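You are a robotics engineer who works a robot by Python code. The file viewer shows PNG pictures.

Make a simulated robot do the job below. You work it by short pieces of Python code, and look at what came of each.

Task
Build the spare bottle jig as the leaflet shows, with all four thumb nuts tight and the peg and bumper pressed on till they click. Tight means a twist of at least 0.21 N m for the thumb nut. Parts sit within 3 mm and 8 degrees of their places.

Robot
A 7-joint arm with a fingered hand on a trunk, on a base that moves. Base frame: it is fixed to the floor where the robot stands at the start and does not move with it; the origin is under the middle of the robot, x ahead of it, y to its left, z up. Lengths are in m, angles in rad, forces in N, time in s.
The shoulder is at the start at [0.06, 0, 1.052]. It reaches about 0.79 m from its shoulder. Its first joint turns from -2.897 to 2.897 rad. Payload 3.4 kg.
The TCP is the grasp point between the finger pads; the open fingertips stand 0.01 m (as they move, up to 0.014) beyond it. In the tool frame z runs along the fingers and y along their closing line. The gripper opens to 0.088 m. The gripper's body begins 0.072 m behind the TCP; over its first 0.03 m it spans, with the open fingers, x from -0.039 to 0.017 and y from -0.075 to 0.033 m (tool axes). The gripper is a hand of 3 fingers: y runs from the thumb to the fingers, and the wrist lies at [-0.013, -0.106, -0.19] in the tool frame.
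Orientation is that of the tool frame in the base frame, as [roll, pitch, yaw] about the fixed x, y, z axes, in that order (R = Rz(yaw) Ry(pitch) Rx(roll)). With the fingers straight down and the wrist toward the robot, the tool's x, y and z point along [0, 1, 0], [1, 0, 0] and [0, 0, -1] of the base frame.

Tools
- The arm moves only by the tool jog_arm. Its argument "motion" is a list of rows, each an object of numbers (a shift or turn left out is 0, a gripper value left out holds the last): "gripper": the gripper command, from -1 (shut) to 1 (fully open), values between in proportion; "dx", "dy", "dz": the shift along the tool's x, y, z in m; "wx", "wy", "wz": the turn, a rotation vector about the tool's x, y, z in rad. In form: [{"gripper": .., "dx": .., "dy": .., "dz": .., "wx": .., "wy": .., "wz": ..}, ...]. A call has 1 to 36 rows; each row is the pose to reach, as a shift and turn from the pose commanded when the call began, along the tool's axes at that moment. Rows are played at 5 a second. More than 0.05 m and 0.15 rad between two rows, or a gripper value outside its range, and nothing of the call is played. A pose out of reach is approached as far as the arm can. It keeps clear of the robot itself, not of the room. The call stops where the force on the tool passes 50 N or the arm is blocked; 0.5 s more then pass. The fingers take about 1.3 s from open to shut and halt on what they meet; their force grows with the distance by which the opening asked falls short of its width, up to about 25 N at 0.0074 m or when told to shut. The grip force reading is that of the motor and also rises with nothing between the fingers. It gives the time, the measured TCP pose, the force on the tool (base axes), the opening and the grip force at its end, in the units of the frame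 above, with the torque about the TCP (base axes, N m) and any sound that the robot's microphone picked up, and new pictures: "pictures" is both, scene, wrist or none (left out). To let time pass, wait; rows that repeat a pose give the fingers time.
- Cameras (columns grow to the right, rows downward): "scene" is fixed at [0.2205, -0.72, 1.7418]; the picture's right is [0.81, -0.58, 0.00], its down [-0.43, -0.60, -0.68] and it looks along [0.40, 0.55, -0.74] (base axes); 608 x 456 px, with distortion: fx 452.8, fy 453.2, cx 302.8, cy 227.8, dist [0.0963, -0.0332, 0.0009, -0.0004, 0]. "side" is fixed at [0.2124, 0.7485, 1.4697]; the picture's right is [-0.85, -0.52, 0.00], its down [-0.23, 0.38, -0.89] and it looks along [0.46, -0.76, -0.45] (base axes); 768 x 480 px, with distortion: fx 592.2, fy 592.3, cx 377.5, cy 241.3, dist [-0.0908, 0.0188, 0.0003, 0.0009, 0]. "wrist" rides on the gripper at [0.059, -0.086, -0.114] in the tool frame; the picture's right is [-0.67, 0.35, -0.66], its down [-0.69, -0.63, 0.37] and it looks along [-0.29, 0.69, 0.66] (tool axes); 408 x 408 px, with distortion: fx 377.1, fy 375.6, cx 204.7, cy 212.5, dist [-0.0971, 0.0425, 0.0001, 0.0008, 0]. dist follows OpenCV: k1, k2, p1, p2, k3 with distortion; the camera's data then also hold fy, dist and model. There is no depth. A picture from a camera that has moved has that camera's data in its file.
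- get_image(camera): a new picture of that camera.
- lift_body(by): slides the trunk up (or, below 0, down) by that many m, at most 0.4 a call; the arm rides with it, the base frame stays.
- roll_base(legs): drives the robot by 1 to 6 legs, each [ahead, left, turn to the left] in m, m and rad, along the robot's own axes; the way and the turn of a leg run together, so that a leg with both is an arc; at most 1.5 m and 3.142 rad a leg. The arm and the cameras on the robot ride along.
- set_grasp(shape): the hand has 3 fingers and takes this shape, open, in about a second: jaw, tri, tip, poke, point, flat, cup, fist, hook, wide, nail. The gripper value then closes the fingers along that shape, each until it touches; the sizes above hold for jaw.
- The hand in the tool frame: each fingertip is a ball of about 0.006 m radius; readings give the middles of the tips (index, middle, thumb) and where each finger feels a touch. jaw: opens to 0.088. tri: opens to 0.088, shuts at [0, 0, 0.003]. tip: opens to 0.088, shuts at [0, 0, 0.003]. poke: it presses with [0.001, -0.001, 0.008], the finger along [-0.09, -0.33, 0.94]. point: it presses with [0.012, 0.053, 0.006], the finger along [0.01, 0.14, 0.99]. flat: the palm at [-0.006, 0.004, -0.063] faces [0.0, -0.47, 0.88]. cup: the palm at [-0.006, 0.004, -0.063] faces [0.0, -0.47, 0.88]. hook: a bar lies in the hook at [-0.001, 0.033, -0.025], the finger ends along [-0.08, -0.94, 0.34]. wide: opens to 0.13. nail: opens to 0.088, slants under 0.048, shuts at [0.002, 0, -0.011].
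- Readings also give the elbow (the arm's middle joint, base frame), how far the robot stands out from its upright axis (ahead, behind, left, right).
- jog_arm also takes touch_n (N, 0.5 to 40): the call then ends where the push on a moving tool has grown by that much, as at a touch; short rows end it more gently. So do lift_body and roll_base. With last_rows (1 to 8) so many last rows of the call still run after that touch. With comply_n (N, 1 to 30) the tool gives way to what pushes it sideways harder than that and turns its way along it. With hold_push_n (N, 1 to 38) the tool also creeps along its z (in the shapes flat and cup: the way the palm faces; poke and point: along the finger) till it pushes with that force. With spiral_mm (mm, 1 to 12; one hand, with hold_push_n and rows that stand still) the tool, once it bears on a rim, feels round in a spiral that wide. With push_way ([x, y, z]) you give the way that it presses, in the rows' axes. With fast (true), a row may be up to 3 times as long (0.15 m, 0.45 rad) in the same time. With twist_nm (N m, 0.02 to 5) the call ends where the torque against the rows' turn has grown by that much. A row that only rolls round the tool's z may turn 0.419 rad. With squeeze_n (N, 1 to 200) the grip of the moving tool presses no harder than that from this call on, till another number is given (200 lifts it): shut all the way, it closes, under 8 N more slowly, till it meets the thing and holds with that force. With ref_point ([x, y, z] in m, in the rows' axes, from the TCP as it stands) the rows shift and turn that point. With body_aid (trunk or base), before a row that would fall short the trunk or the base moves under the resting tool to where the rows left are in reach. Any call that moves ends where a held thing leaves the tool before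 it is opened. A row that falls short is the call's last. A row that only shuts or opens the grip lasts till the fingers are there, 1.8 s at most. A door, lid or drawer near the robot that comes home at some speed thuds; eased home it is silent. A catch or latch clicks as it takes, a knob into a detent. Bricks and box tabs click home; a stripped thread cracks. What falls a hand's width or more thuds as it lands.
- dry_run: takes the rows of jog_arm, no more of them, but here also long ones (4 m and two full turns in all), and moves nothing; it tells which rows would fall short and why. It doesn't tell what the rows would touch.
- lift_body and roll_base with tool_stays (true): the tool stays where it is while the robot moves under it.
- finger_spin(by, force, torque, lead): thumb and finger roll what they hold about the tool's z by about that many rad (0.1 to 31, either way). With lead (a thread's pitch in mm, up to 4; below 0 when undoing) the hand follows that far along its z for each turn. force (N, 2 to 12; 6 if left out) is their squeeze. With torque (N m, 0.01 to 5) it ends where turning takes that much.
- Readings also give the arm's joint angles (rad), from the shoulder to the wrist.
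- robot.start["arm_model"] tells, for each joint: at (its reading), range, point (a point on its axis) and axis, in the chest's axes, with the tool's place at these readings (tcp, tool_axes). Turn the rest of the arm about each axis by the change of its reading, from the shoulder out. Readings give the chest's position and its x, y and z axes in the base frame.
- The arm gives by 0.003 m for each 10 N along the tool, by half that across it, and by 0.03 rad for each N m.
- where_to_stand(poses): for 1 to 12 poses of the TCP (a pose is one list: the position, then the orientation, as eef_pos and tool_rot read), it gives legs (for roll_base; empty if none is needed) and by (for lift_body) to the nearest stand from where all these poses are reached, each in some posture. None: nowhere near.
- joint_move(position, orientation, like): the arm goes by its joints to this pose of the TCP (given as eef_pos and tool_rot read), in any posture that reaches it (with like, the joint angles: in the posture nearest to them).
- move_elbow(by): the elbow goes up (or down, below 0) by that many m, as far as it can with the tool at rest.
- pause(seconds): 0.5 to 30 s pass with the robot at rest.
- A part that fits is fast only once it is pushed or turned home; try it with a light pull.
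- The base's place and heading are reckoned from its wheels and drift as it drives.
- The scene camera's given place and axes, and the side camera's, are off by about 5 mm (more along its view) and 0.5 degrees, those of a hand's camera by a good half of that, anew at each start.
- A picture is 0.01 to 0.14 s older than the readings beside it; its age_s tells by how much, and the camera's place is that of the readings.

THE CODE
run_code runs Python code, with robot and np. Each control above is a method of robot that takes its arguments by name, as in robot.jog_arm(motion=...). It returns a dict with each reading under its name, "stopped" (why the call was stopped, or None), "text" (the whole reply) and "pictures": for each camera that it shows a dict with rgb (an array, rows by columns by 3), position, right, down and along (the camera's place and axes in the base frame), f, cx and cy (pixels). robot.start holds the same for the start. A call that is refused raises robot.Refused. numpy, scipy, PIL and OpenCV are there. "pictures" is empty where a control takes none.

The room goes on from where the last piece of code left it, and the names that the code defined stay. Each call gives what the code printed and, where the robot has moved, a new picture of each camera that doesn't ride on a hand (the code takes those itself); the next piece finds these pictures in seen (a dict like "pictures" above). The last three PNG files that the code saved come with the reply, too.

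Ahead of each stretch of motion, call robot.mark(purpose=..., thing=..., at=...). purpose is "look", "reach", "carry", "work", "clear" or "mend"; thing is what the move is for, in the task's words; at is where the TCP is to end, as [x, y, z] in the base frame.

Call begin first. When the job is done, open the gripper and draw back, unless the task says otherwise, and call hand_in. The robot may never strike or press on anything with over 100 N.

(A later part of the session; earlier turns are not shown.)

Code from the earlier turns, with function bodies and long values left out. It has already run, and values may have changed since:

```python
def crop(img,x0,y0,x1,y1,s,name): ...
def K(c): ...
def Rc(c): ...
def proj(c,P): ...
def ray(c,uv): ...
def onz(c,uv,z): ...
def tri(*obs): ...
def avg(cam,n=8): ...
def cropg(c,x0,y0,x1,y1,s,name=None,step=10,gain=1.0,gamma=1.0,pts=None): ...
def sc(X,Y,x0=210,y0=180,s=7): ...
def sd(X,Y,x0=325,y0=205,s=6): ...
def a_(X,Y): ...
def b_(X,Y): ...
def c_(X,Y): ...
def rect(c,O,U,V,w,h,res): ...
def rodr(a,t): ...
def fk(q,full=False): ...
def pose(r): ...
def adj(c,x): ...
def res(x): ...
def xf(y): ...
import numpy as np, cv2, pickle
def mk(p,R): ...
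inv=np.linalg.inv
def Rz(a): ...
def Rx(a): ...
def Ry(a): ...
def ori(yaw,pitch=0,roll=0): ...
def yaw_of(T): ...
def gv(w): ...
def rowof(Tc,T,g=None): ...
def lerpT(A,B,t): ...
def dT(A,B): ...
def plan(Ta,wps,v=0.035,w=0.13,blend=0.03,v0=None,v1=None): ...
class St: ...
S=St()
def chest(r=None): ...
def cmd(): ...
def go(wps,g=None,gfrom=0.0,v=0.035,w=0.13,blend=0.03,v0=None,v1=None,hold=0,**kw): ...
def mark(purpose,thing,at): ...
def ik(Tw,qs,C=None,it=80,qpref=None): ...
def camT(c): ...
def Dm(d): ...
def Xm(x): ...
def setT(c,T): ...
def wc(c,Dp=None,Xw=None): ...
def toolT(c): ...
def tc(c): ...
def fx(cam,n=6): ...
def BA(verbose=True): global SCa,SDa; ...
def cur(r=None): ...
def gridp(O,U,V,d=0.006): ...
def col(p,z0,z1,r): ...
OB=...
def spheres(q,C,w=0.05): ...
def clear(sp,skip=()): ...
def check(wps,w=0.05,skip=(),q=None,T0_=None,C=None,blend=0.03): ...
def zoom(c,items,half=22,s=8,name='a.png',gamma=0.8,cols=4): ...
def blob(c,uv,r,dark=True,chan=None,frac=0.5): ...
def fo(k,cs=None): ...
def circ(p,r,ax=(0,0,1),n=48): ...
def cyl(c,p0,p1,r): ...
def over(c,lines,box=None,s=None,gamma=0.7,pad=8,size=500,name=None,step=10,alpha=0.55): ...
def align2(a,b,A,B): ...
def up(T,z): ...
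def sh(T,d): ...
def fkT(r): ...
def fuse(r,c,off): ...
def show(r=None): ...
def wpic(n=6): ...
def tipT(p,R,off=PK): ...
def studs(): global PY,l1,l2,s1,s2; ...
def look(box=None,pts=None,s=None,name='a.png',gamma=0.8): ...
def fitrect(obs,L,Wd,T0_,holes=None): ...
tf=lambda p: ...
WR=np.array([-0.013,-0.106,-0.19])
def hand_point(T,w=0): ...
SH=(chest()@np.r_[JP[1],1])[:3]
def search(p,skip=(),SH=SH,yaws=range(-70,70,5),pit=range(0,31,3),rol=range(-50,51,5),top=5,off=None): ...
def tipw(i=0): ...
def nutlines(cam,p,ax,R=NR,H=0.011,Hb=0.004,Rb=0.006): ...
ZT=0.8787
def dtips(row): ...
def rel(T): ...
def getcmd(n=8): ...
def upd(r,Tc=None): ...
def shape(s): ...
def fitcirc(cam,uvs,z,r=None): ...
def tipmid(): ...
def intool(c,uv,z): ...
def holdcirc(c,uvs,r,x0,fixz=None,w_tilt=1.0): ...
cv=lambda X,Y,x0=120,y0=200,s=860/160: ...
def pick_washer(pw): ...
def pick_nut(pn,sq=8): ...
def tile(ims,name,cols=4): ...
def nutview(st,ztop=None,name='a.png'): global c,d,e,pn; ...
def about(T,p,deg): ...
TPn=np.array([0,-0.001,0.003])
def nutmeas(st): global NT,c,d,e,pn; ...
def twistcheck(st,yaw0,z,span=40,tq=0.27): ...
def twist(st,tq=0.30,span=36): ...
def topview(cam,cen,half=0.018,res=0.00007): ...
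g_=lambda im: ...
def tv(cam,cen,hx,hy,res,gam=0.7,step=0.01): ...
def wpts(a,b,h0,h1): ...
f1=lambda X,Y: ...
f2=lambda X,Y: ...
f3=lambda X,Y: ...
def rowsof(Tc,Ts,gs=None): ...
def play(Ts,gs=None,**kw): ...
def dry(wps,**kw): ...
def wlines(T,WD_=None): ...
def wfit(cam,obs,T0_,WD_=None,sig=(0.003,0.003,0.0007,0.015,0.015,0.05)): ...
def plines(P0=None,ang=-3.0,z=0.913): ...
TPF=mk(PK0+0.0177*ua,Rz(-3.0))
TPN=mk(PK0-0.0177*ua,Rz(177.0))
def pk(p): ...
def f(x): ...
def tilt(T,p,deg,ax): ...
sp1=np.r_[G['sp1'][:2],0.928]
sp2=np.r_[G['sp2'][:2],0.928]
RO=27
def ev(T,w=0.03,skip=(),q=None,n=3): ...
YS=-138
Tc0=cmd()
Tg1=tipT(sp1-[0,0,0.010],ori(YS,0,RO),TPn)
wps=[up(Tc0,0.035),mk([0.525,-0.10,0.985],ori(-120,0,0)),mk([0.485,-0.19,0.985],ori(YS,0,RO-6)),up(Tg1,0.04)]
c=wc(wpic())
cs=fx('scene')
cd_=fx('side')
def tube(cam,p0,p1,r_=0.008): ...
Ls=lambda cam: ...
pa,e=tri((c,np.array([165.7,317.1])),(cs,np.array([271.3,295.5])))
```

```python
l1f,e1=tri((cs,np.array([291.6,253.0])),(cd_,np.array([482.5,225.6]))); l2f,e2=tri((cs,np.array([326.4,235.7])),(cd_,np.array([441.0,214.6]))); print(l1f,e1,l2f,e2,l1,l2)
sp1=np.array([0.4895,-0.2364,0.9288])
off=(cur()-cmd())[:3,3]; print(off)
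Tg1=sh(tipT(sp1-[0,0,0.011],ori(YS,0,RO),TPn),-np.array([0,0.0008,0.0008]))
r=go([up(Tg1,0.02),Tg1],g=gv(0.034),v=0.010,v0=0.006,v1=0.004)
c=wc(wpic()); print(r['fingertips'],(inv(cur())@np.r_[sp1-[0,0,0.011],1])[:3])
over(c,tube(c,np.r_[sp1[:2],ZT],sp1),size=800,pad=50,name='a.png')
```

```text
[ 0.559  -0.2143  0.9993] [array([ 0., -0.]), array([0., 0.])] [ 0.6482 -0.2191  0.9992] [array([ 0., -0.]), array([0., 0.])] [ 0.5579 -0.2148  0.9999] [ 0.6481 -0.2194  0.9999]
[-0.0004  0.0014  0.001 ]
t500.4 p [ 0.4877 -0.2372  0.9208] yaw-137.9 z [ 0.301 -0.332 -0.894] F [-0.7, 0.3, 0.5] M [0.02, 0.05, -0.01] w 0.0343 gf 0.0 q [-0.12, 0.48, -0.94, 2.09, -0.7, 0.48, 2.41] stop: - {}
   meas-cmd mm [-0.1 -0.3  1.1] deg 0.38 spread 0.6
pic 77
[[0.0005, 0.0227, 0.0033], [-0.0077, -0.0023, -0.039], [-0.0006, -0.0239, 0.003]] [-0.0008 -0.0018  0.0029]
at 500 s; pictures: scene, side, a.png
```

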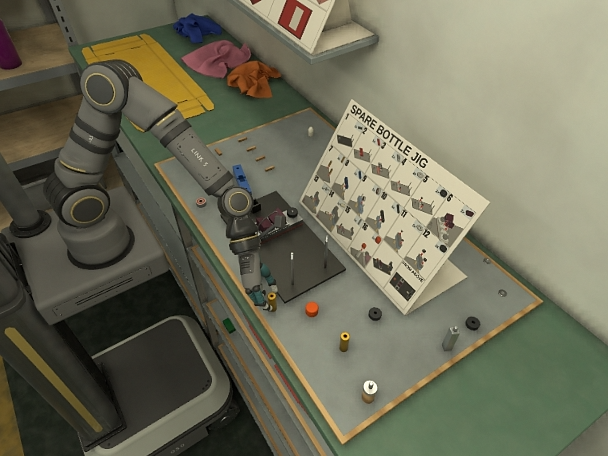

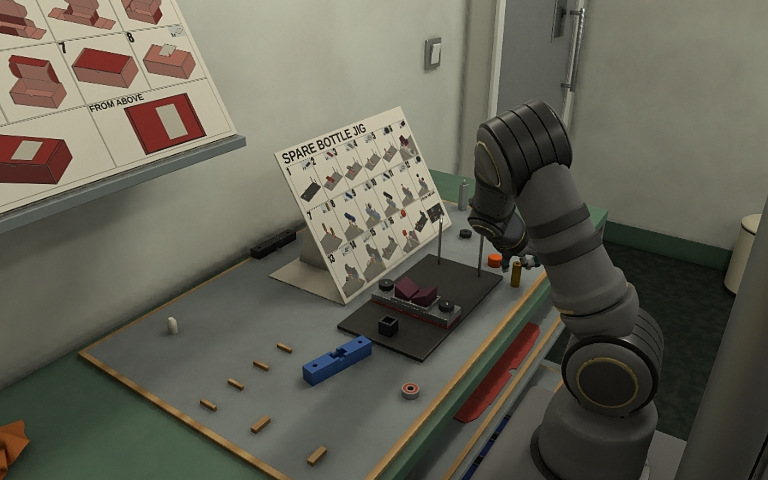

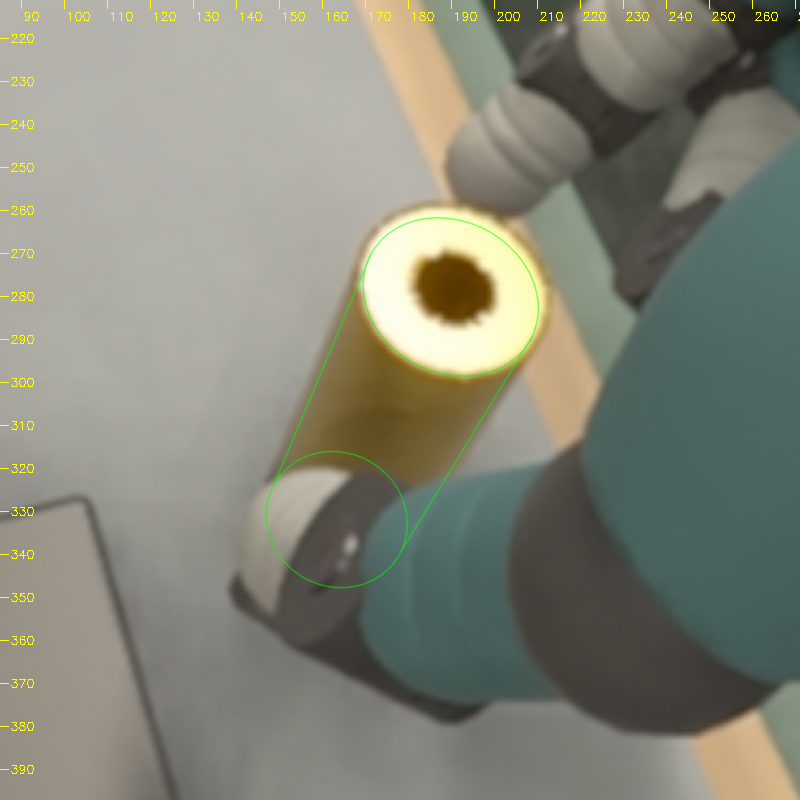

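```python
pt=onz(c,(190.5,278.0),0.9288).ravel(); print(pt)
r=play([cmd()]*2,[gv(0.022),-1],squeeze_n=8); print(r['fingertips'])
Tg_m=cur(); tm=tipmid(); print(tm)
c=wc(wpic())
St=inv(Tg_m)@mk([pt[0],pt[1],ZT],np.eye(3))   # spacer frame (origin bottom centre) in tool
Tp=sh(cmd(),np.r_[l1[:2]-pt[:2],l1[2]-ZT])
wps=[sh(cmd(),[0,0,0.06]),sh(up(Tp,0.012),[-0.045,-0.014,0]),up(Tp,0.012),up(Tp,0.005)]
check(wps,0.016,skip=('sp1',)); 
mark('carry','spacer',up(Tp,-(l1[2]-0.8893)))
r=go(wps,v=0.028,v0=0.008,v1=0.005,blend=0.02)
c2=wc(wpic()); cs=fx('scene'); cd_=fx('side')
def sl(cam,St_=None):
    T=cur()@(St if St_ is None else St_); return cyl(cam,T[:3,3],(T@[0,0,0.05,1])[:3],0.0083)+[np.array([l1,l1-[0,0,0.04]]),np.array([l2,l2-[0,0,0.04]])][:0]
tile([cropg(c,120,220,240,380,4.4,gamma=0.8),over(c2,sl(c2),size=700,pad=40),over(cs,sl(cs)+[np.array([l1f,l1f-[0,0,0.03]])],size=700,pad=8,alpha=0.35),over(cd_,sl(cd_)+[np.array([l1f,l1f-[0,0,0.03]])],size=700,pad=8,alpha=0.35)],'a.png',2)
```

```text
[ 0.489  -0.2369  0.9288]
t502.4 p [ 0.4877 -0.2372  0.9205] yaw-137.9 z [ 0.301 -0.332 -0.894] F [0.6, -0.7, -1.4] M [-0.01, 0.0, -0.02] w 0.0117 gf 7.3 q [-0.12, 0.48, -0.94, 2.09, -0.7, 0.48, 2.41] stop: - {'mean force': [0.09, -0.03, 0.18], 'touch': [[0.001, 0.008, 0.0035], None, [-0.0004, -0.0088, 0.0017]]}
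   meas-cmd mm [-0.1 -0.3  0.9] deg 0.38 spread 0.8
[[0.0014, 0.0113, 0.0037], [-0.0084, -0.0026, -0.0449], [0.0001, -0.0137, 0.0015]]
[ 0.4898 -0.2377  0.9186]
pic 78
rows 8 ikerr 0.0000 q [-0.25  0.31 -0.93  1.78 -0.59  0.95  2.2 ] [(0.047, 'l1', 'thumb', 2), (0.066, 'table', 'finger', 0), (0.09, 'l2', 'cam', 0), (0.122, 's1', 'flange', 0)]
t505.1 p [ 0.5572 -0.2155  1.0474] yaw-137.9 z [ 0.307 -0.337 -0.89 ] F [-0.7, 0.3, -0.6] M [0.0, 0.02, -0.01] w 0.0108 gf 8.2 q [-0.24, 0.31, -0.93, 1.77, -0.59, 0.95, 2.19] stop: - {'touch': [[0.0011, 0.008, 0.0035], None, [0.0004, -0.0088, 0.0028]]}
   meas-cmd mm [ 0.5 -0.7  1.5] deg 0.21 spread 0.7
pic 79
at 505 s; pictures: scene, side, a.png
```

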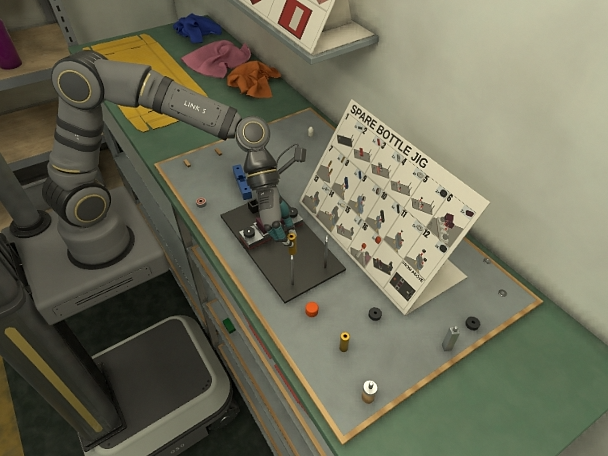

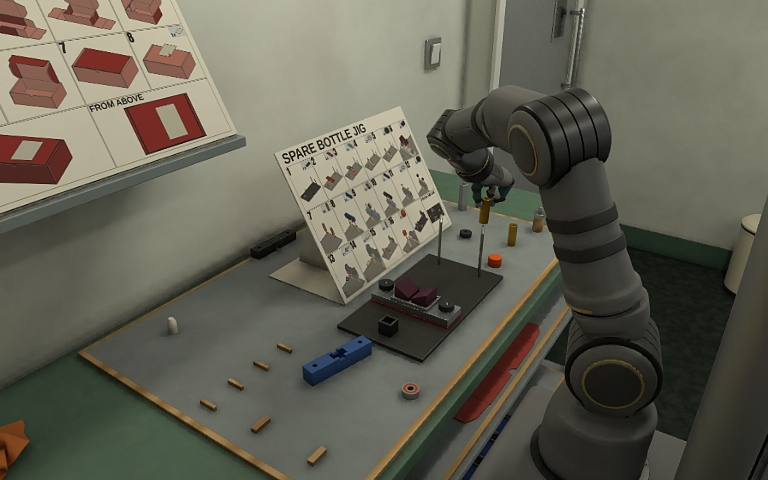

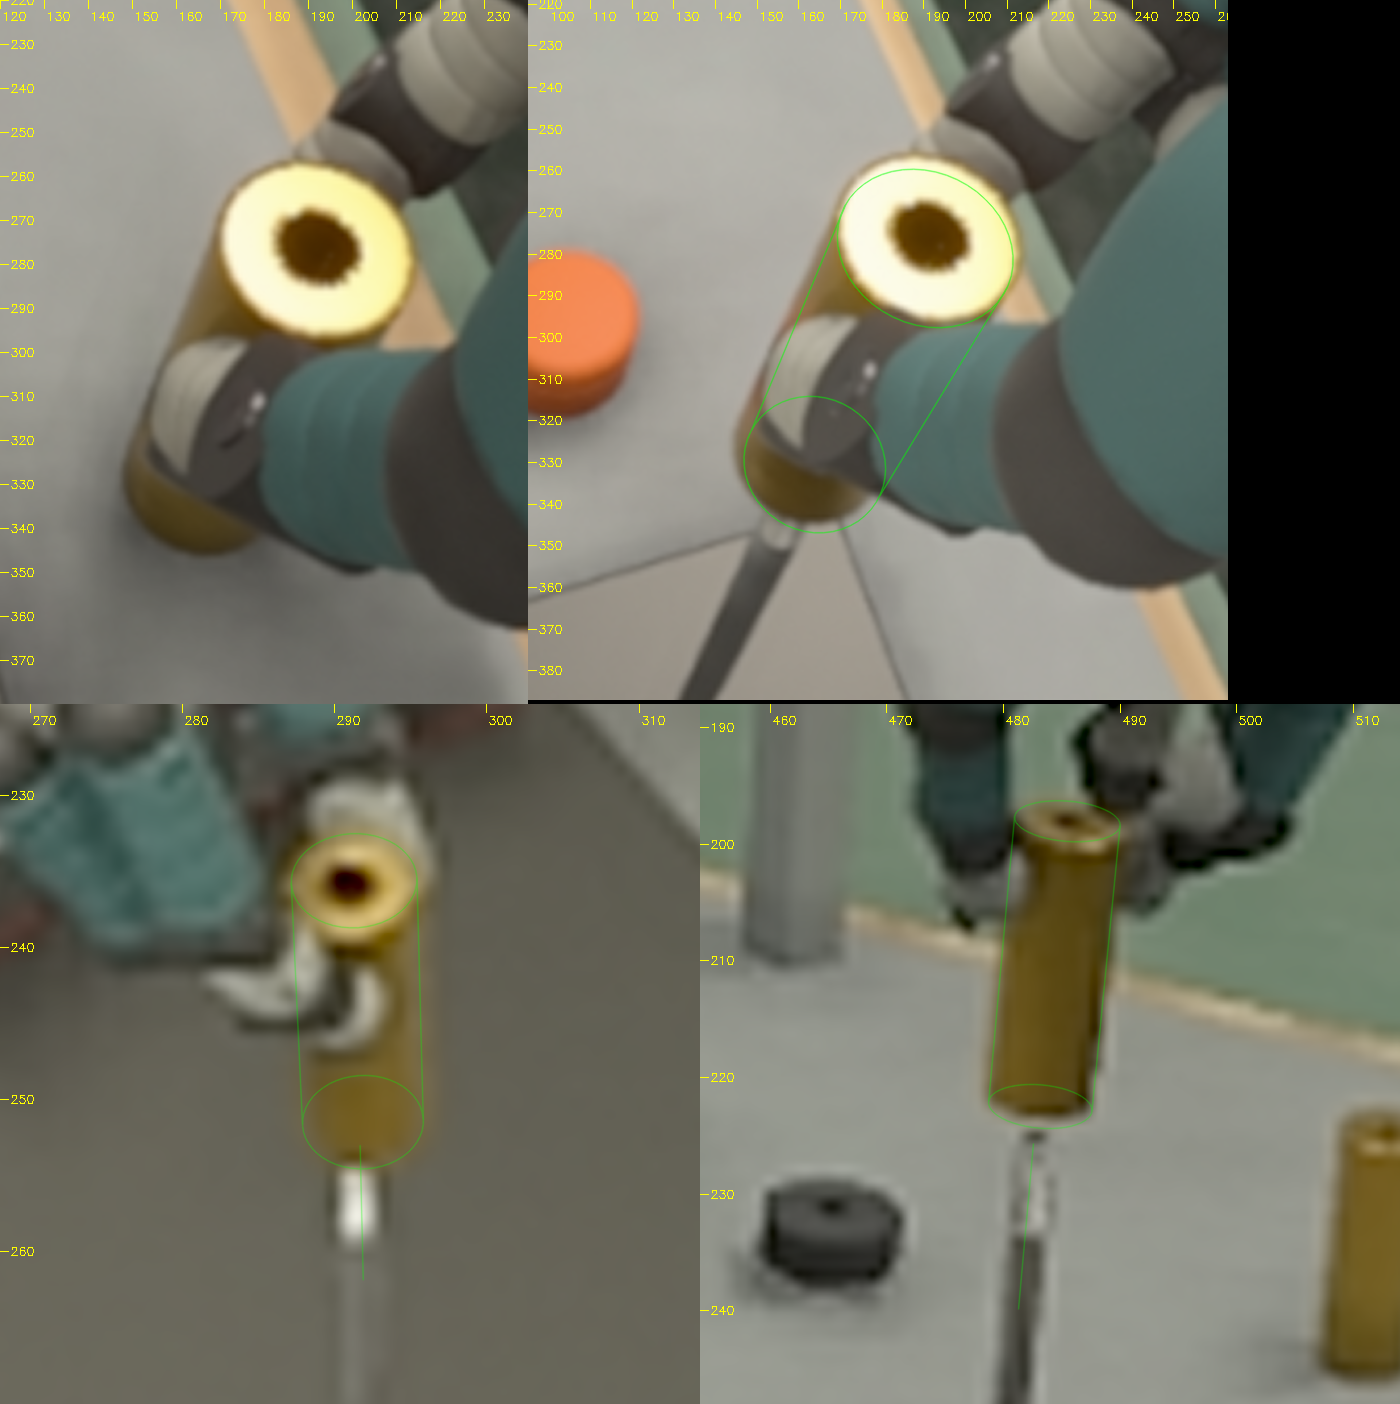

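```python
def slide(T,h,touch=2.5,first=0.012,extra=0.003,**kw):
    zs=list(np.arange(0.002,first+1e-6,0.002)); z=zs[-1]
    while z<h-0.009: z+=min(0.005,0.0025+0.0005*(len(zs)-5)); zs.append(z)
    while z<h+extra: z+=0.0018; zs.append(z)
    r=None
    while zs:
        r=play([up(T,-z) for z in zs[:36]],touch_n=touch,**kw); zs=zs[36:]
        if r['stopped']: break
    return r
h=(cur()@St)[2,3]+0.001-0.8893; print(h)
r=slide(cmd(),h-0.002,touch=3)
print((cur()@St)[:3,3])
c2=wc(wpic()); over(c2,sl(c2),size=700,pad=60,name='a.png')
```

```text
0.11722850544663821
t512.4 p [ 0.5568 -0.2153  0.9301] yaw-137.9 z [ 0.306 -0.337 -0.89 ] F [1.2, -0.4, 0.4] M [0.0, 0.0, 0.02] w 0.0124 gf 8.1 q [-0.18, 0.57, -0.87, 1.92, -0.53, 0.64, 2.38] stop: stopped in row 33: the force on the tool changed by as much as was asked; the commanded po {'touch': [[0.0012, 0.0082, 0.0032], None, [-0.0004, -0.0086, 0.0024]]}
   meas-cmd mm [-0.1 -0.2  1.6] deg 0.15 spread 0.4
[ 0.5584 -0.2153  0.8882]
pic 80
at 512 s; pictures: scene, side, a.png
```

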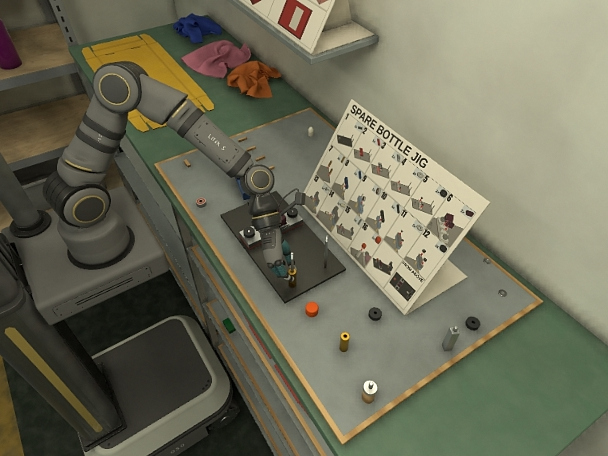

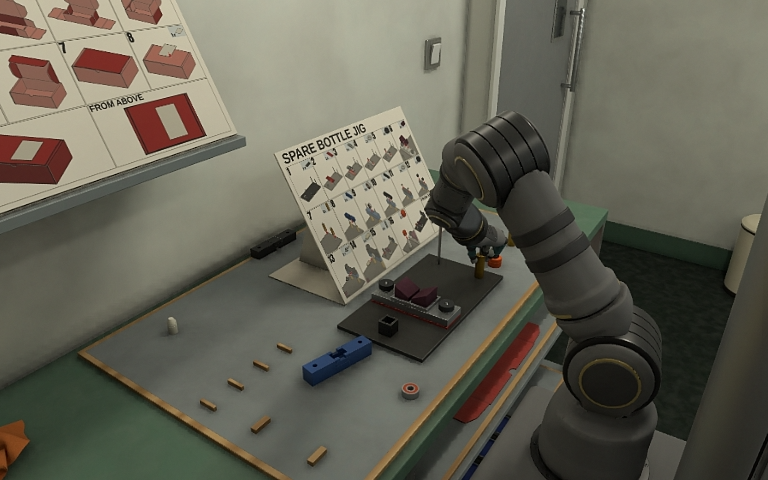

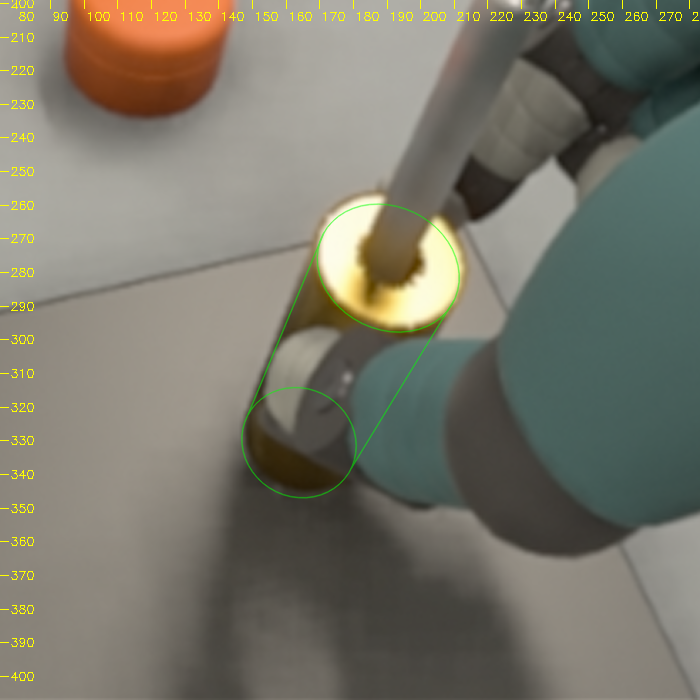

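```python
Tc0=cmd(); OB.pop('sp1',None)
p2=onz(cs,(344.7,335.5),0.9288).ravel(); print(p2,sp2)
sp2=np.r_[(p2[:2]+sp2[:2])/2,0.9288]
Tg2=sh(tipT(sp2-[0,0,0.011],ori(YS,0,RO),TPn),-np.array([0,0,0.001]))
back=lambda T,d: sh(T,-d*T[:3,2])
wps=[back(Tc0,0.055),mk([0.52,-0.21,1.03],ori(YS,0,RO)),mk([0.54,-0.34,1.02],ori(YS,0,RO)),up(Tg2,0.05),up(Tg2,0.022)]
q=check(wps,0.036); check([Tg2],0.036,q=q,T0_=wps[-1],skip=('sp2',)); dry(wps)
mark('clear','spacer',back(Tc0,0.055))
r=play([Tc0],[gv(0.034)])
mark('reach','spacer',Tg2)
r=go(wps,v0=0.012,v1=0.008,blend=0.025)
c=wc(wpic()); cs=fx('scene'); cd_=fx('side')
tile([over(c,tube(c,np.r_[sp2[:2],ZT],sp2),size=700,pad=30),over(cs,tube(cs,np.r_[sp2[:2],ZT],sp2),size=700,pad=10)],'a.png')
```

```text
[ 0.5555 -0.4001  0.9288] [ 0.557  -0.4003  0.928 ]
rows 12 ikerr 0.0000 q [ 0.47  0.94 -0.69  1.18 -0.16  0.7   1.83] [(0.02, 'l1', 'thumb', 0), (0.034, 'sp2', 'thumb', 11), (0.068, 'spindle', 'finger', 11), (0.075, 'table', 'finger', 0)]
rows 2 ikerr 0.0000 q [ 0.47  0.98 -0.69  1.19 -0.16  0.66  1.86] [(0.038, 'l1', 'wrist', 1), (0.054, 'table', 'finger', 1), (0.063, 'spindle', 'finger', 1), (0.065, 'l2', 'wrist', 1)]
every row is in reach
fingertips at the last pose, as now bent (base frame): [[0.547, -0.409, 0.939], [0.536, -0.377, 0.983], [0.564, -0.392, 0.94]]
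t514.1 p [ 0.5571 -0.2152  0.9302] yaw-137.9 z [ 0.308 -0.338 -0.89 ] F [-1.2, -0.4, -0.6] M [-0.01, 0.02, -0.03] w 0.0331 gf 0.1 q [-0.18, 0.57, -0.87, 1.92, -0.53, 0.64, 2.38] stop: - {'mean force': [0.3, -0.26, 0.14]}
   meas-cmd mm [ 0.2 -0.2  1.7] deg 0.21 spread 0.7
t517.2 p [ 0.5549 -0.4003  0.9415] yaw-138.1 z [ 0.303 -0.334 -0.892] F [0.2, 0.0, -0.5] M [-0.03, -0.01, 0.0] w 0.0331 gf 0.1 q [0.47, 0.94, -0.69, 1.17, -0.15, 0.71, 1.82] stop: - {}
   meas-cmd mm [ 0.3 -0.5  0.1] deg 0.23 spread 0.7
pic 81
at 517 s; pictures: scene, side, a.png
```

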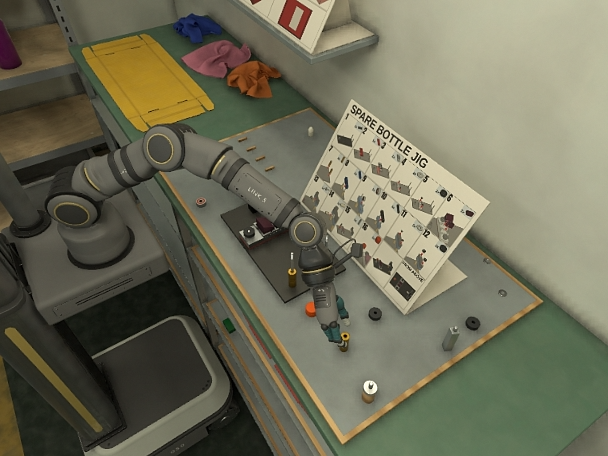

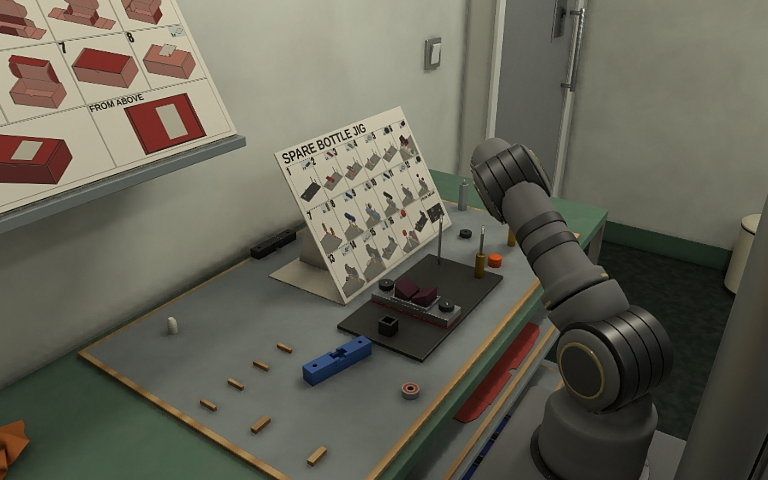

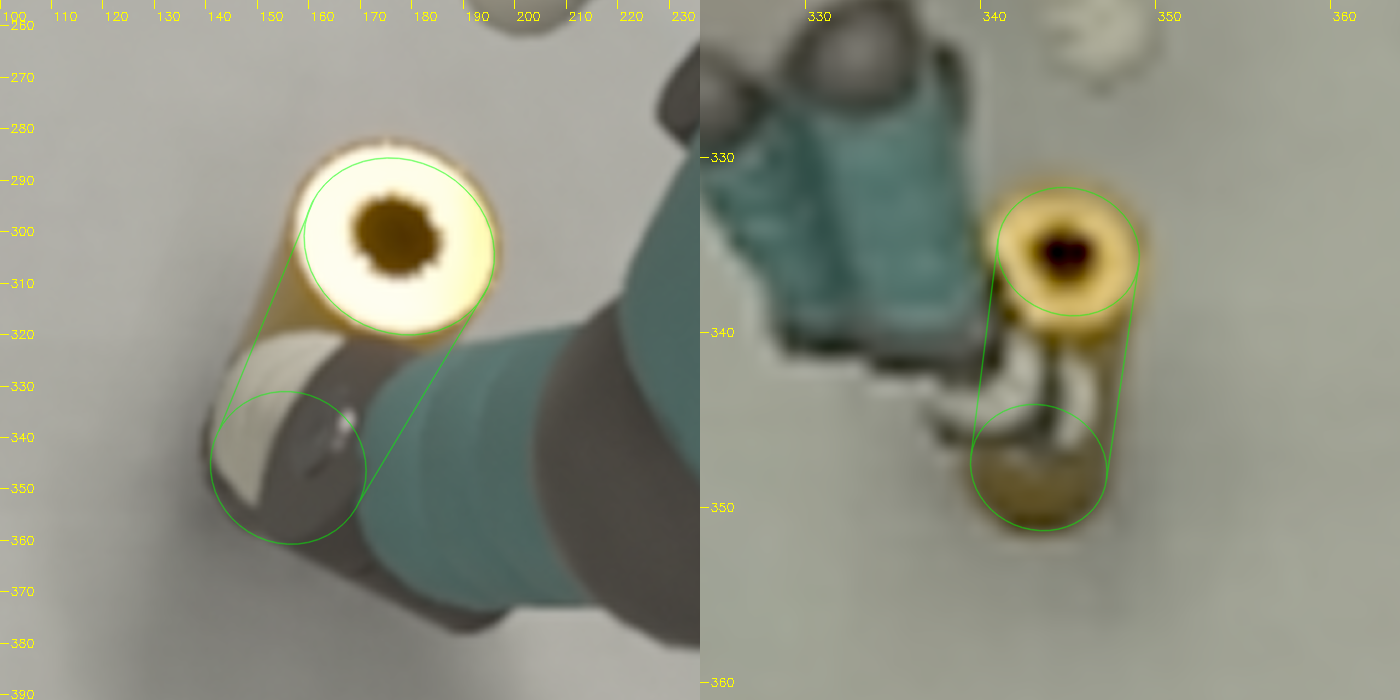

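```python
pt=onz(c,(177.2,300.8),0.9288).ravel(); print(pt)
Tn=cur(); Tg2=sh(cmd(),pt-[0,0,0.011]-(Tn[:3,:3]@np.array([0.0003,-0.001,0.003])+Tn[:3,3]))
r=go([Tg2],v=0.008,v0=0.006,v1=0.004)
r=play([cmd()]*2,[gv(0.022),-1],squeeze_n=8); print(r['fingertips'])
Tg_m=cur(); tm=tipmid(); print(tm)
St=inv(Tg_m)@mk([pt[0],pt[1],ZT],np.eye(3))
OB.pop('sp2',None)
Tp=sh(cmd(),np.r_[l2[:2]+[0.0004,0.0]-pt[:2],l2[2]-ZT])
wps=[sh(cmd(),[0,0,0.07]),sh(up(Tp,0.016),[-0.05,-0.09,0]),up(Tp,0.014),up(Tp,0.0045)]
q=check(wps,0.016); check([up(Tp,-0.111)],0.016,q=q,T0_=wps[-1])
mark('carry','spacer',up(Tp,-(l2[2]-0.8893)))
r=go(wps,v=0.03,v0=0.008,v1=0.005,blend=0.02)
c2=wc(wpic()); cs=fx('scene'); cd_=fx('side')
tile([over(c2,sl(c2)+[np.array([l2,l2-[0,0,0.04]])],size=530,pad=10),over(cs,sl(cs)+[np.array([l2f,l2f-[0,0,0.03]])],size=530,pad=8,alpha=0.35),over(cd_,sl(cd_)+[np.array([l2f,l2f-[0,0,0.03]])],size=530,pad=8,alpha=0.35)],'a.png',3)
```

```text
[ 0.5562 -0.4009  0.9288]
t518.4 p [ 0.5543 -0.4008  0.9218] yaw-138.0 z [ 0.304 -0.335 -0.892] F [0.3, 0.2, 0.4] M [-0.01, 0.02, -0.04] w 0.0331 gf 0.1 q [0.47, 0.98, -0.7, 1.18, -0.15, 0.67, 1.84] stop: - {}
   meas-cmd mm [ 0.2 -0.9  1.5] deg 0.20 spread 0.7
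t520.4 p [ 0.554  -0.4007  0.9211] yaw-138.0 z [ 0.303 -0.334 -0.892] F [-0.2, -0.4, -0.2] M [-0.01, 0.03, 0.0] w 0.013 gf 8.0 q [0.47, 0.98, -0.7, 1.18, -0.15, 0.67, 1.84] stop: - {'mean force': [-0.07, -0.09, -0.02], 'touch': [[-0.0005, 0.0071, 0.0031], None, [-0.0007, -0.0081, 0.0027]]}
   meas-cmd mm [-0.1 -0.8  0.9] deg 0.23 spread 1.0
[[0.0011, 0.0108, 0.0032], [-0.0076, -0.0021, -0.0453], [0.0002, -0.0137, 0.0019]]
[ 0.5562 -0.401   0.9192]
rows 11 ikerr 0.0000 q [-0.1   0.63 -0.82  1.36 -0.33  1.08  2.09] [(0.051, 'l1', 'wrist', 0), (0.062, 'l2', 'thumb', 10), (0.068, 'table', 'finger', 0), (0.069, 'spindle', 'finger', 0)]
rows 6 ikerr 0.0000 q [-0.1   0.81 -0.78  1.51 -0.3   0.83  2.26] [(0.012, 'l2', 'thumb', 2), (0.034, 'l1', 'knuckle', 3), (0.049, 'prop', 'flange', 5), (0.065, 'table', 'finger', 5)]
t523.8 p [ 0.6472 -0.2194  1.0463] yaw-138.0 z [ 0.303 -0.335 -0.892] F [-0.2, -0.5, -0.9] M [0.01, 0.02, 0.0] w 0.0131 gf 7.6 q [-0.07, 0.63, -0.79, 1.35, -0.34, 1.08, 2.09] stop: - {'touch': [[0.0008, 0.007, 0.0035], None, [0.0001, -0.009, 0.0018]]}
   meas-cmd mm [ 0.8 -1.   0.3] deg 0.14 spread 0.9
pic 82
at 524 s; pictures: scene, side, a.png
```

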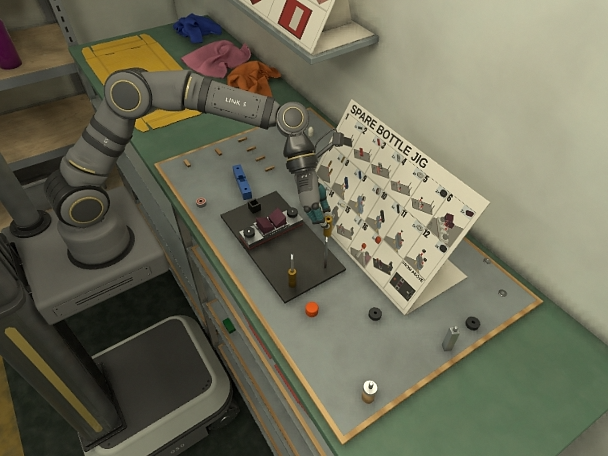

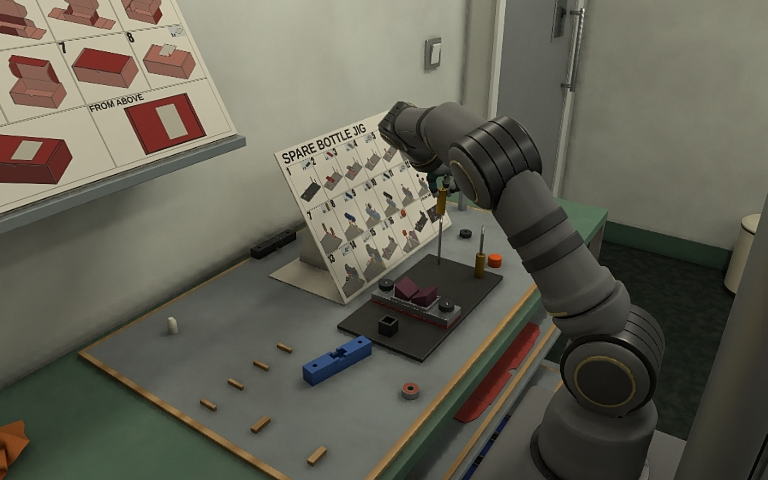

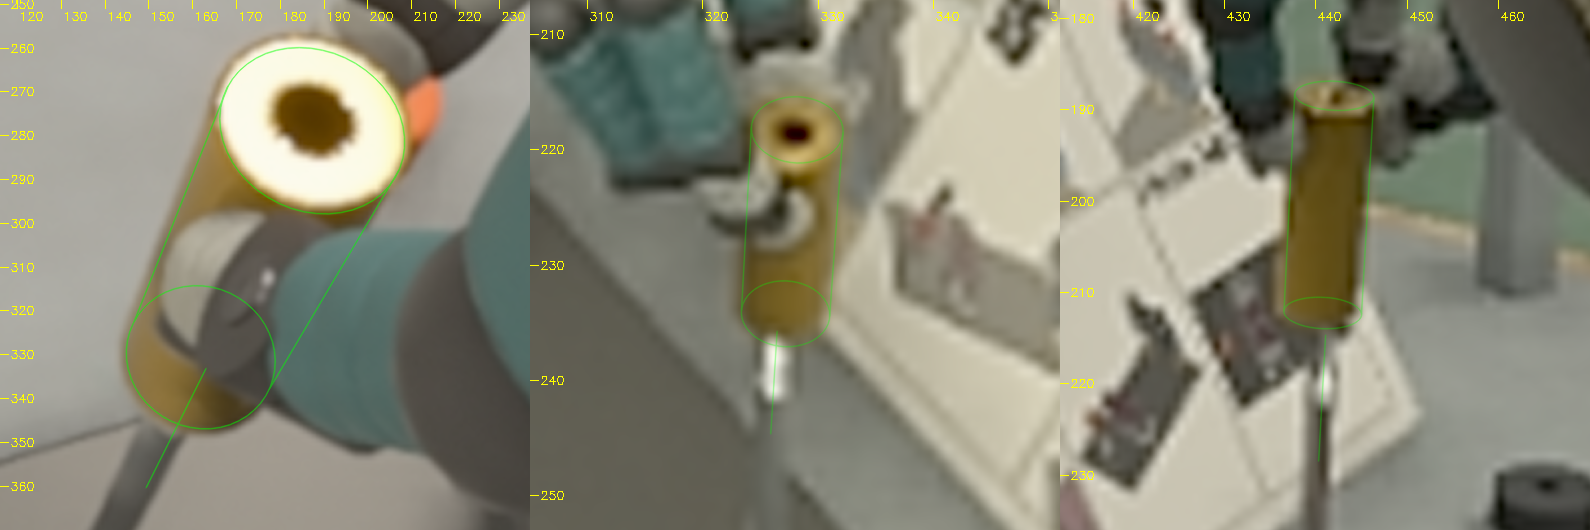

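```python
h=(cur()@St)[2,3]+0.001-0.8893; print(h)
r=slide(sh(cmd(),[-0.0007,0.0002,0]),h-0.002,touch=3)
print((cur()@St)[:3,3])
c2=wc(wpic()); over(c2,sl(c2),size=700,pad=60,name='a.png')
```

```text
0.1155588491795072
t525.4 p [ 0.6458 -0.218   1.041 ] yaw-138.0 z [ 0.304 -0.334 -0.892] F [-0.6, -0.4, 1.3] M [0.06, 0.02, -0.01] w 0.0132 gf 8.5 q [-0.08, 0.62, -0.79, 1.37, -0.35, 1.07, 2.1] stop: stopped in row 5: the force on the tool changed by as much as was asked; the commanded pos {'touch': [[0.0007, 0.007, 0.0032], None, [0.0009, -0.0082, 0.0018]]}
   meas-cmd mm [-0.6  0.  -0. ] deg 0.14 spread 1.1
[ 0.648  -0.2182  0.9986]
pic 83
at 525 s; pictures: scene, side, a.png
```

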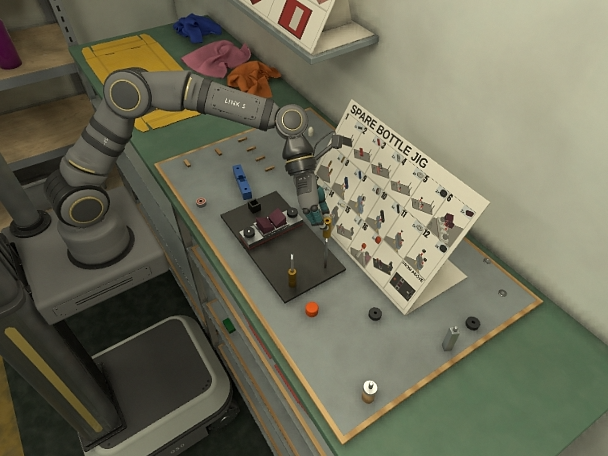

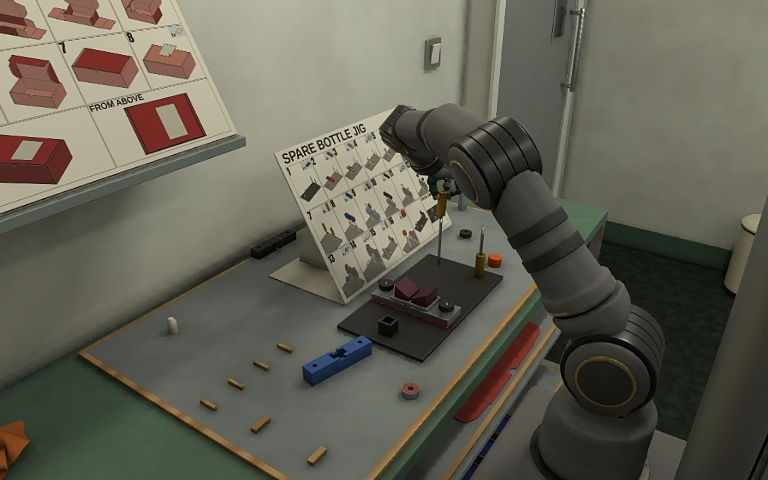

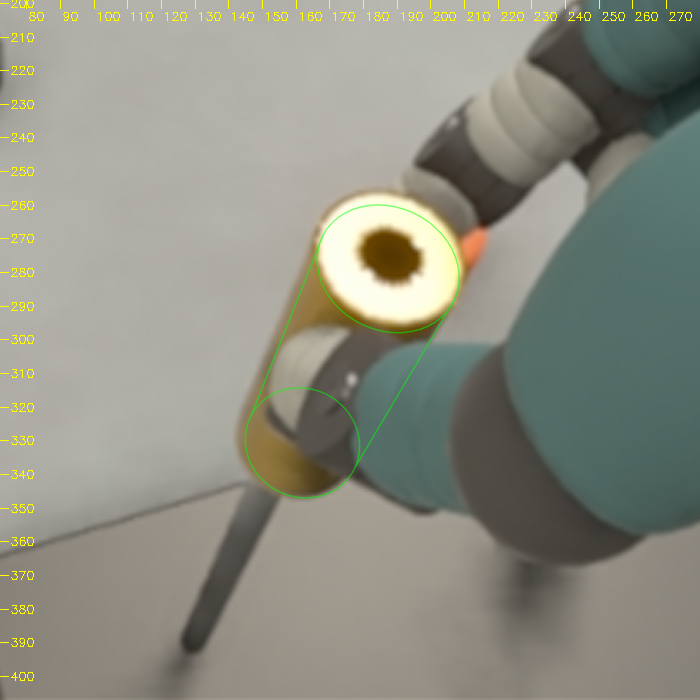

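```python
cs=fx('scene',12); cd_=fx('side',12)
tile([cropg(c2,120,300,190,400,7,step=10,gamma=0.7),cropg(cs,314,212,340,250,18.4,step=5,gamma=0.8),cropg(cd_,428,185,454,230,15.5,step=5,gamma=0.7)],'a.png',3)
```

```text
at 525 s; pictures: a.png
```

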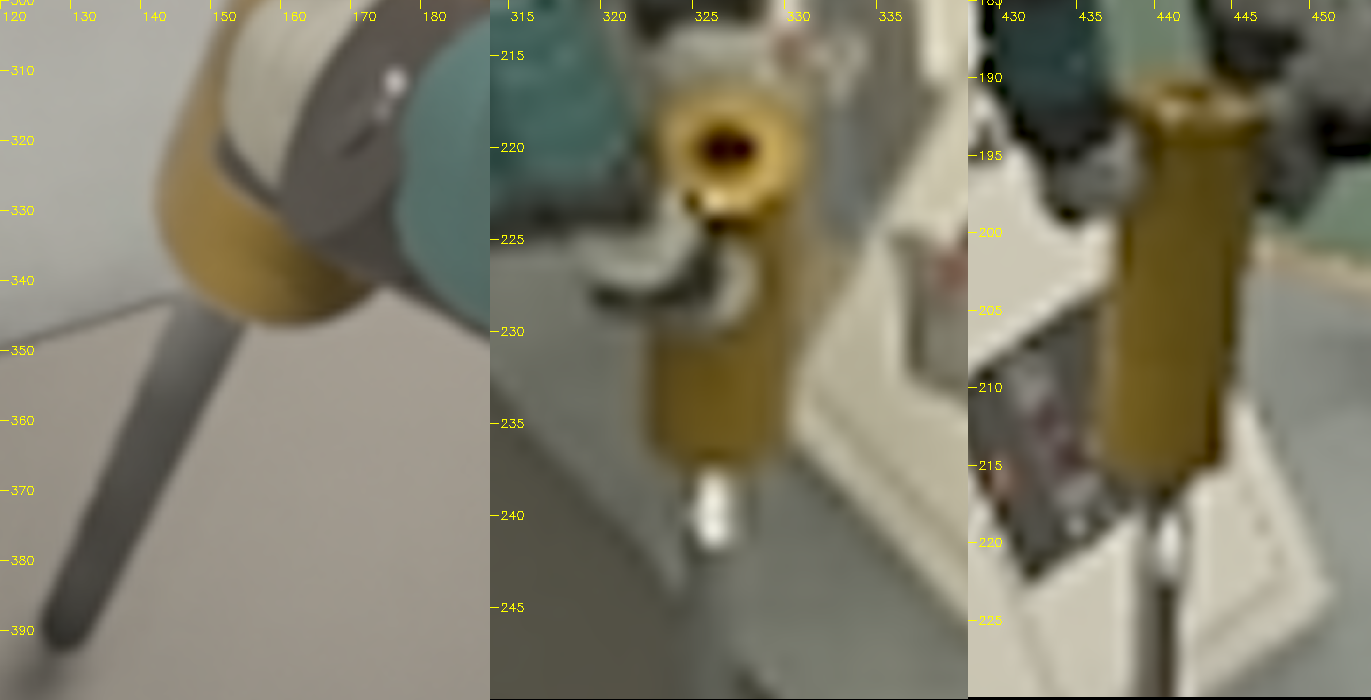

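```python
T0_=cmd(); T=sh(T0_,[-0.0003,-0.0014,0])
zs=[0.0,0.0015,0.003,0.005,0.007,0.009,0.0115,0.0145,0.018,0.022]+list(np.arange(0.027,0.103,0.005))+[0.1045,0.1063,0.108,0.1097,0.1113,0.113]
r=play([up(T0_,0.002),up(T,0.0025),up(T,0.0018)]+[up(T,-z) for z in zs],touch_n=3)
print((cur()@St)[:3,3])
c2=wc(wpic()); over(c2,sl(c2),size=700,pad=60,name='a.png')
```

```text
t528.7 p [ 0.6467 -0.2203  1.0249] yaw-138.0 z [ 0.304 -0.334 -0.892] F [0.2, 0.4, 0.9] M [-0.02, -0.03, -0.02] w 0.0136 gf 8.4 q [-0.08, 0.65, -0.79, 1.39, -0.34, 1.03, 2.12] stop: stopped in row 14: the force on the tool changed by as much as was asked; the commanded po {'touch': [[0.0007, 0.0067, 0.0037], None, [-0.0005, -0.0096, 0.0019]]}
   meas-cmd mm [ 0.8 -0.7  1. ] deg 0.19 spread 0.7
[ 0.6489 -0.2205  0.9825]
pic 84
at 529 s; pictures: scene, side, a.png
```

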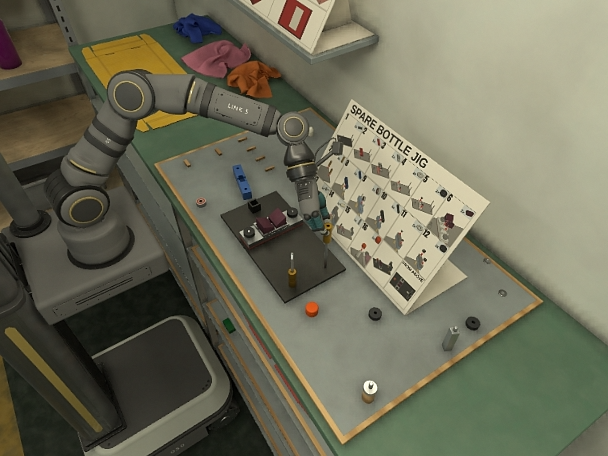

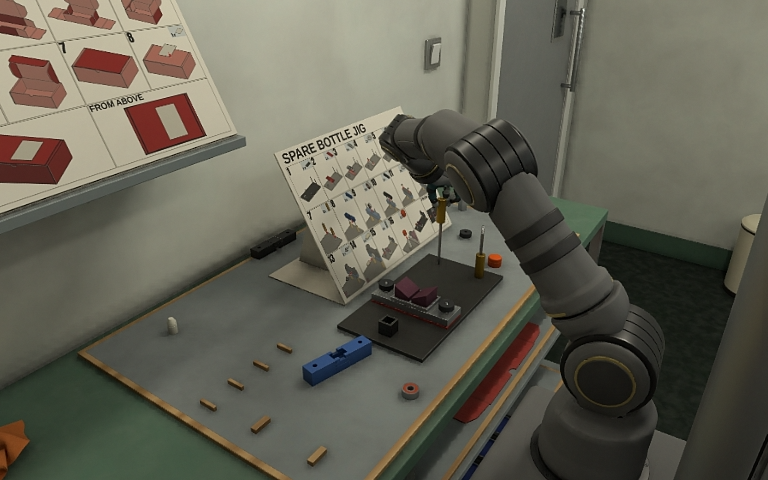

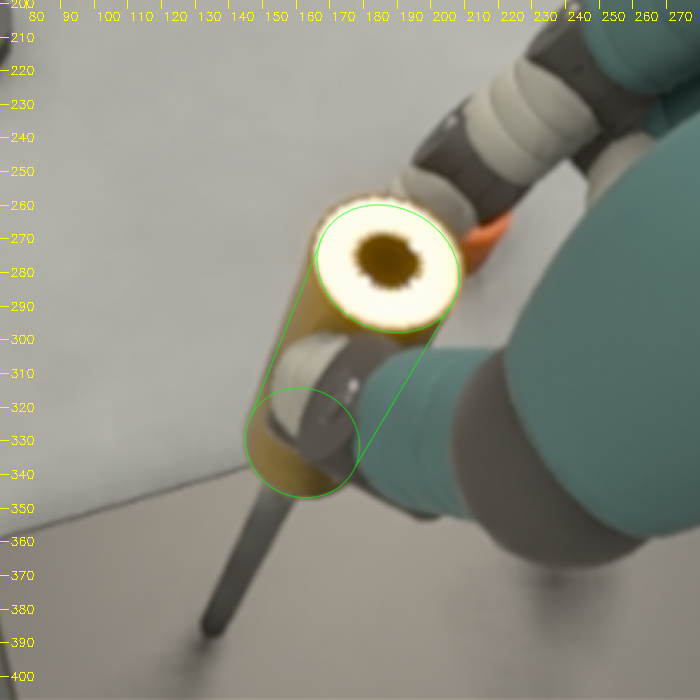

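```python
T0_=cmd(); T=sh(T0_,[-0.0008,0.0006,0])
zs=[0.0,0.0015,0.003,0.005,0.0075,0.0105,0.014,0.018]+list(np.arange(0.0225,0.086,0.005))+[0.0865,0.089,0.0908,0.0925,0.094,0.0955,0.097]
r=play([up(T0_,0.0018),up(T,0.0022),up(T,0.0016)]+[up(T,-z) for z in zs],touch_n=3.5)
print((cur()@St)[:3,3])
c2=wc(wpic()); over(c2,sl(c2),size=700,pad=60,name='a.png')
```

```text
t535.6 p [ 0.6454 -0.2191  0.9304] yaw-138.0 z [ 0.303 -0.335 -0.892] F [-0.4, -0.3, 1.1] M [-0.03, 0.04, -0.04] w 0.0128 gf 7.7 q [-0.08, 0.8, -0.77, 1.51, -0.32, 0.83, 2.26] stop: stopped in row 31: the force on the tool changed by as much as was asked; the commanded po {'touch': [[0.001, 0.0071, 0.0025], None, [0.0005, -0.0099, 0.0021]]}
   meas-cmd mm [ 0.1 -0.5  0.3] deg 0.12 spread 0.8
[ 0.6476 -0.2193  0.888 ]
pic 85
at 536 s; pictures: scene, side, a.png
```

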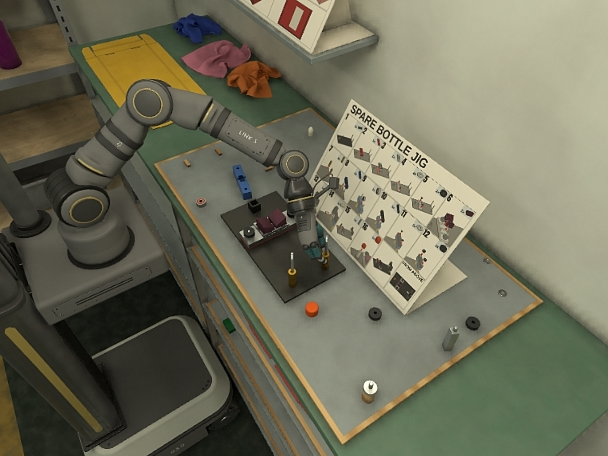

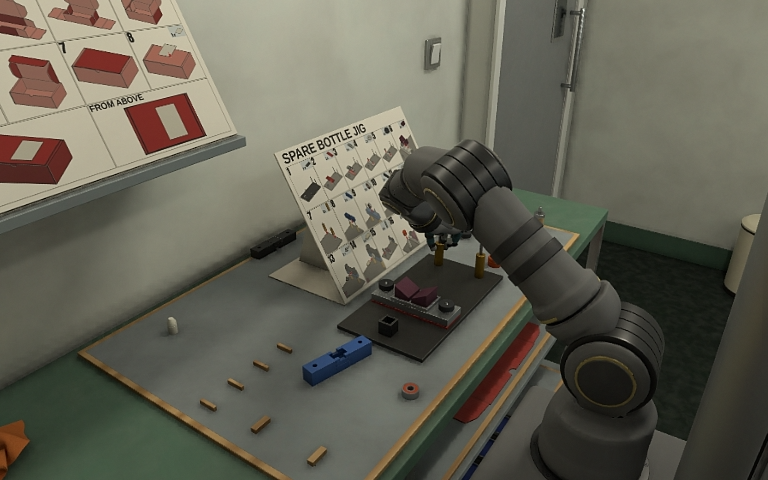

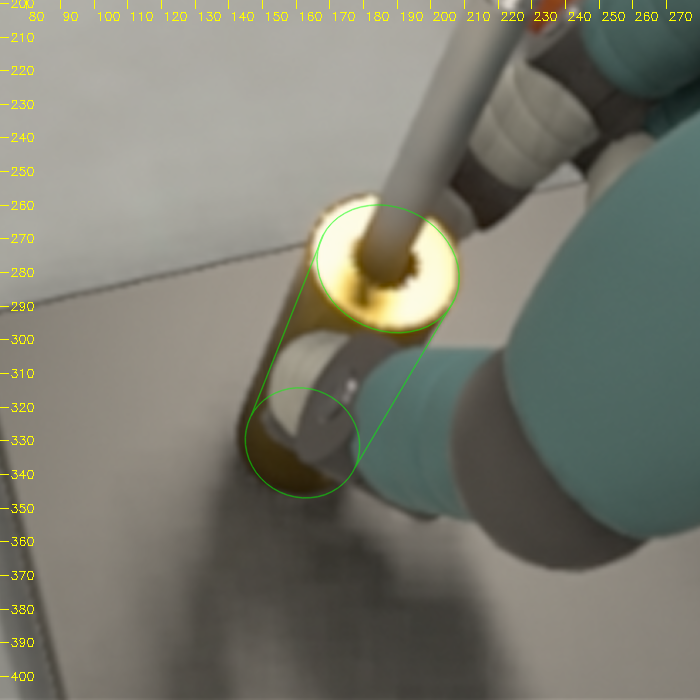

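```python
cs=fx('scene',12); cd_=fx('side',12)
tile([cropg(cd_,295,328,378,392,10,step=10,gamma=0.7),cropg(cs,222,158,262,204,14,step=10,gamma=0.7)],'a.png')
# earlier wrist pictures that saw the housing or the cap closely
cb=np.array([0.643,0.149,0.906]); out=[]
for i,p in enumerate(S.pics):
    try: cm=wc(i)
    except Exception as e: continue
    for nm,P_ in(('blue',cb),('cap',np.array([0.993,-0.112,0.9])),('bear',np.array([0.5147,0.148,0.89]))):
        d=P_-cm['position']
        if d@cm['along']>0:
            uv=proj(cm,P_)[0]
            if 15<uv[0]<393 and 15<uv[1]<393 and d@cm['along']/np.linalg.norm(d)>0.78: out.append((nm,i,round(float(np.linalg.norm(d)),3),uv.round().tolist()))
for o in sorted(out): print(o)
```

```text
('bear', 53, 0.321, [344.0, 244.0])
('blue', 23, 0.262, [255.0, 276.0])
('blue', 46, 0.243, [306.0, 227.0])
('blue', 53, 0.299, [276.0, 95.0])
('blue', 63, 0.32, [257.0, 109.0])
('blue', 64, 0.318, [259.0, 104.0])
('blue', 65, 0.314, [264.0, 102.0])
('cap', 1, 0.623, [209.0, 97.0])
('cap', 2, 0.383, [373.0, 252.0])
('cap', 5, 0.378, [391.0, 250.0])
('cap', 11, 0.372, [382.0, 368.0])
('cap', 18, 0.506, [364.0, 305.0])
('cap', 23, 0.667, [310.0, 135.0])
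('cap', 46, 0.64, [351.0, 40.0])
at 536 s; pictures: a.png
```

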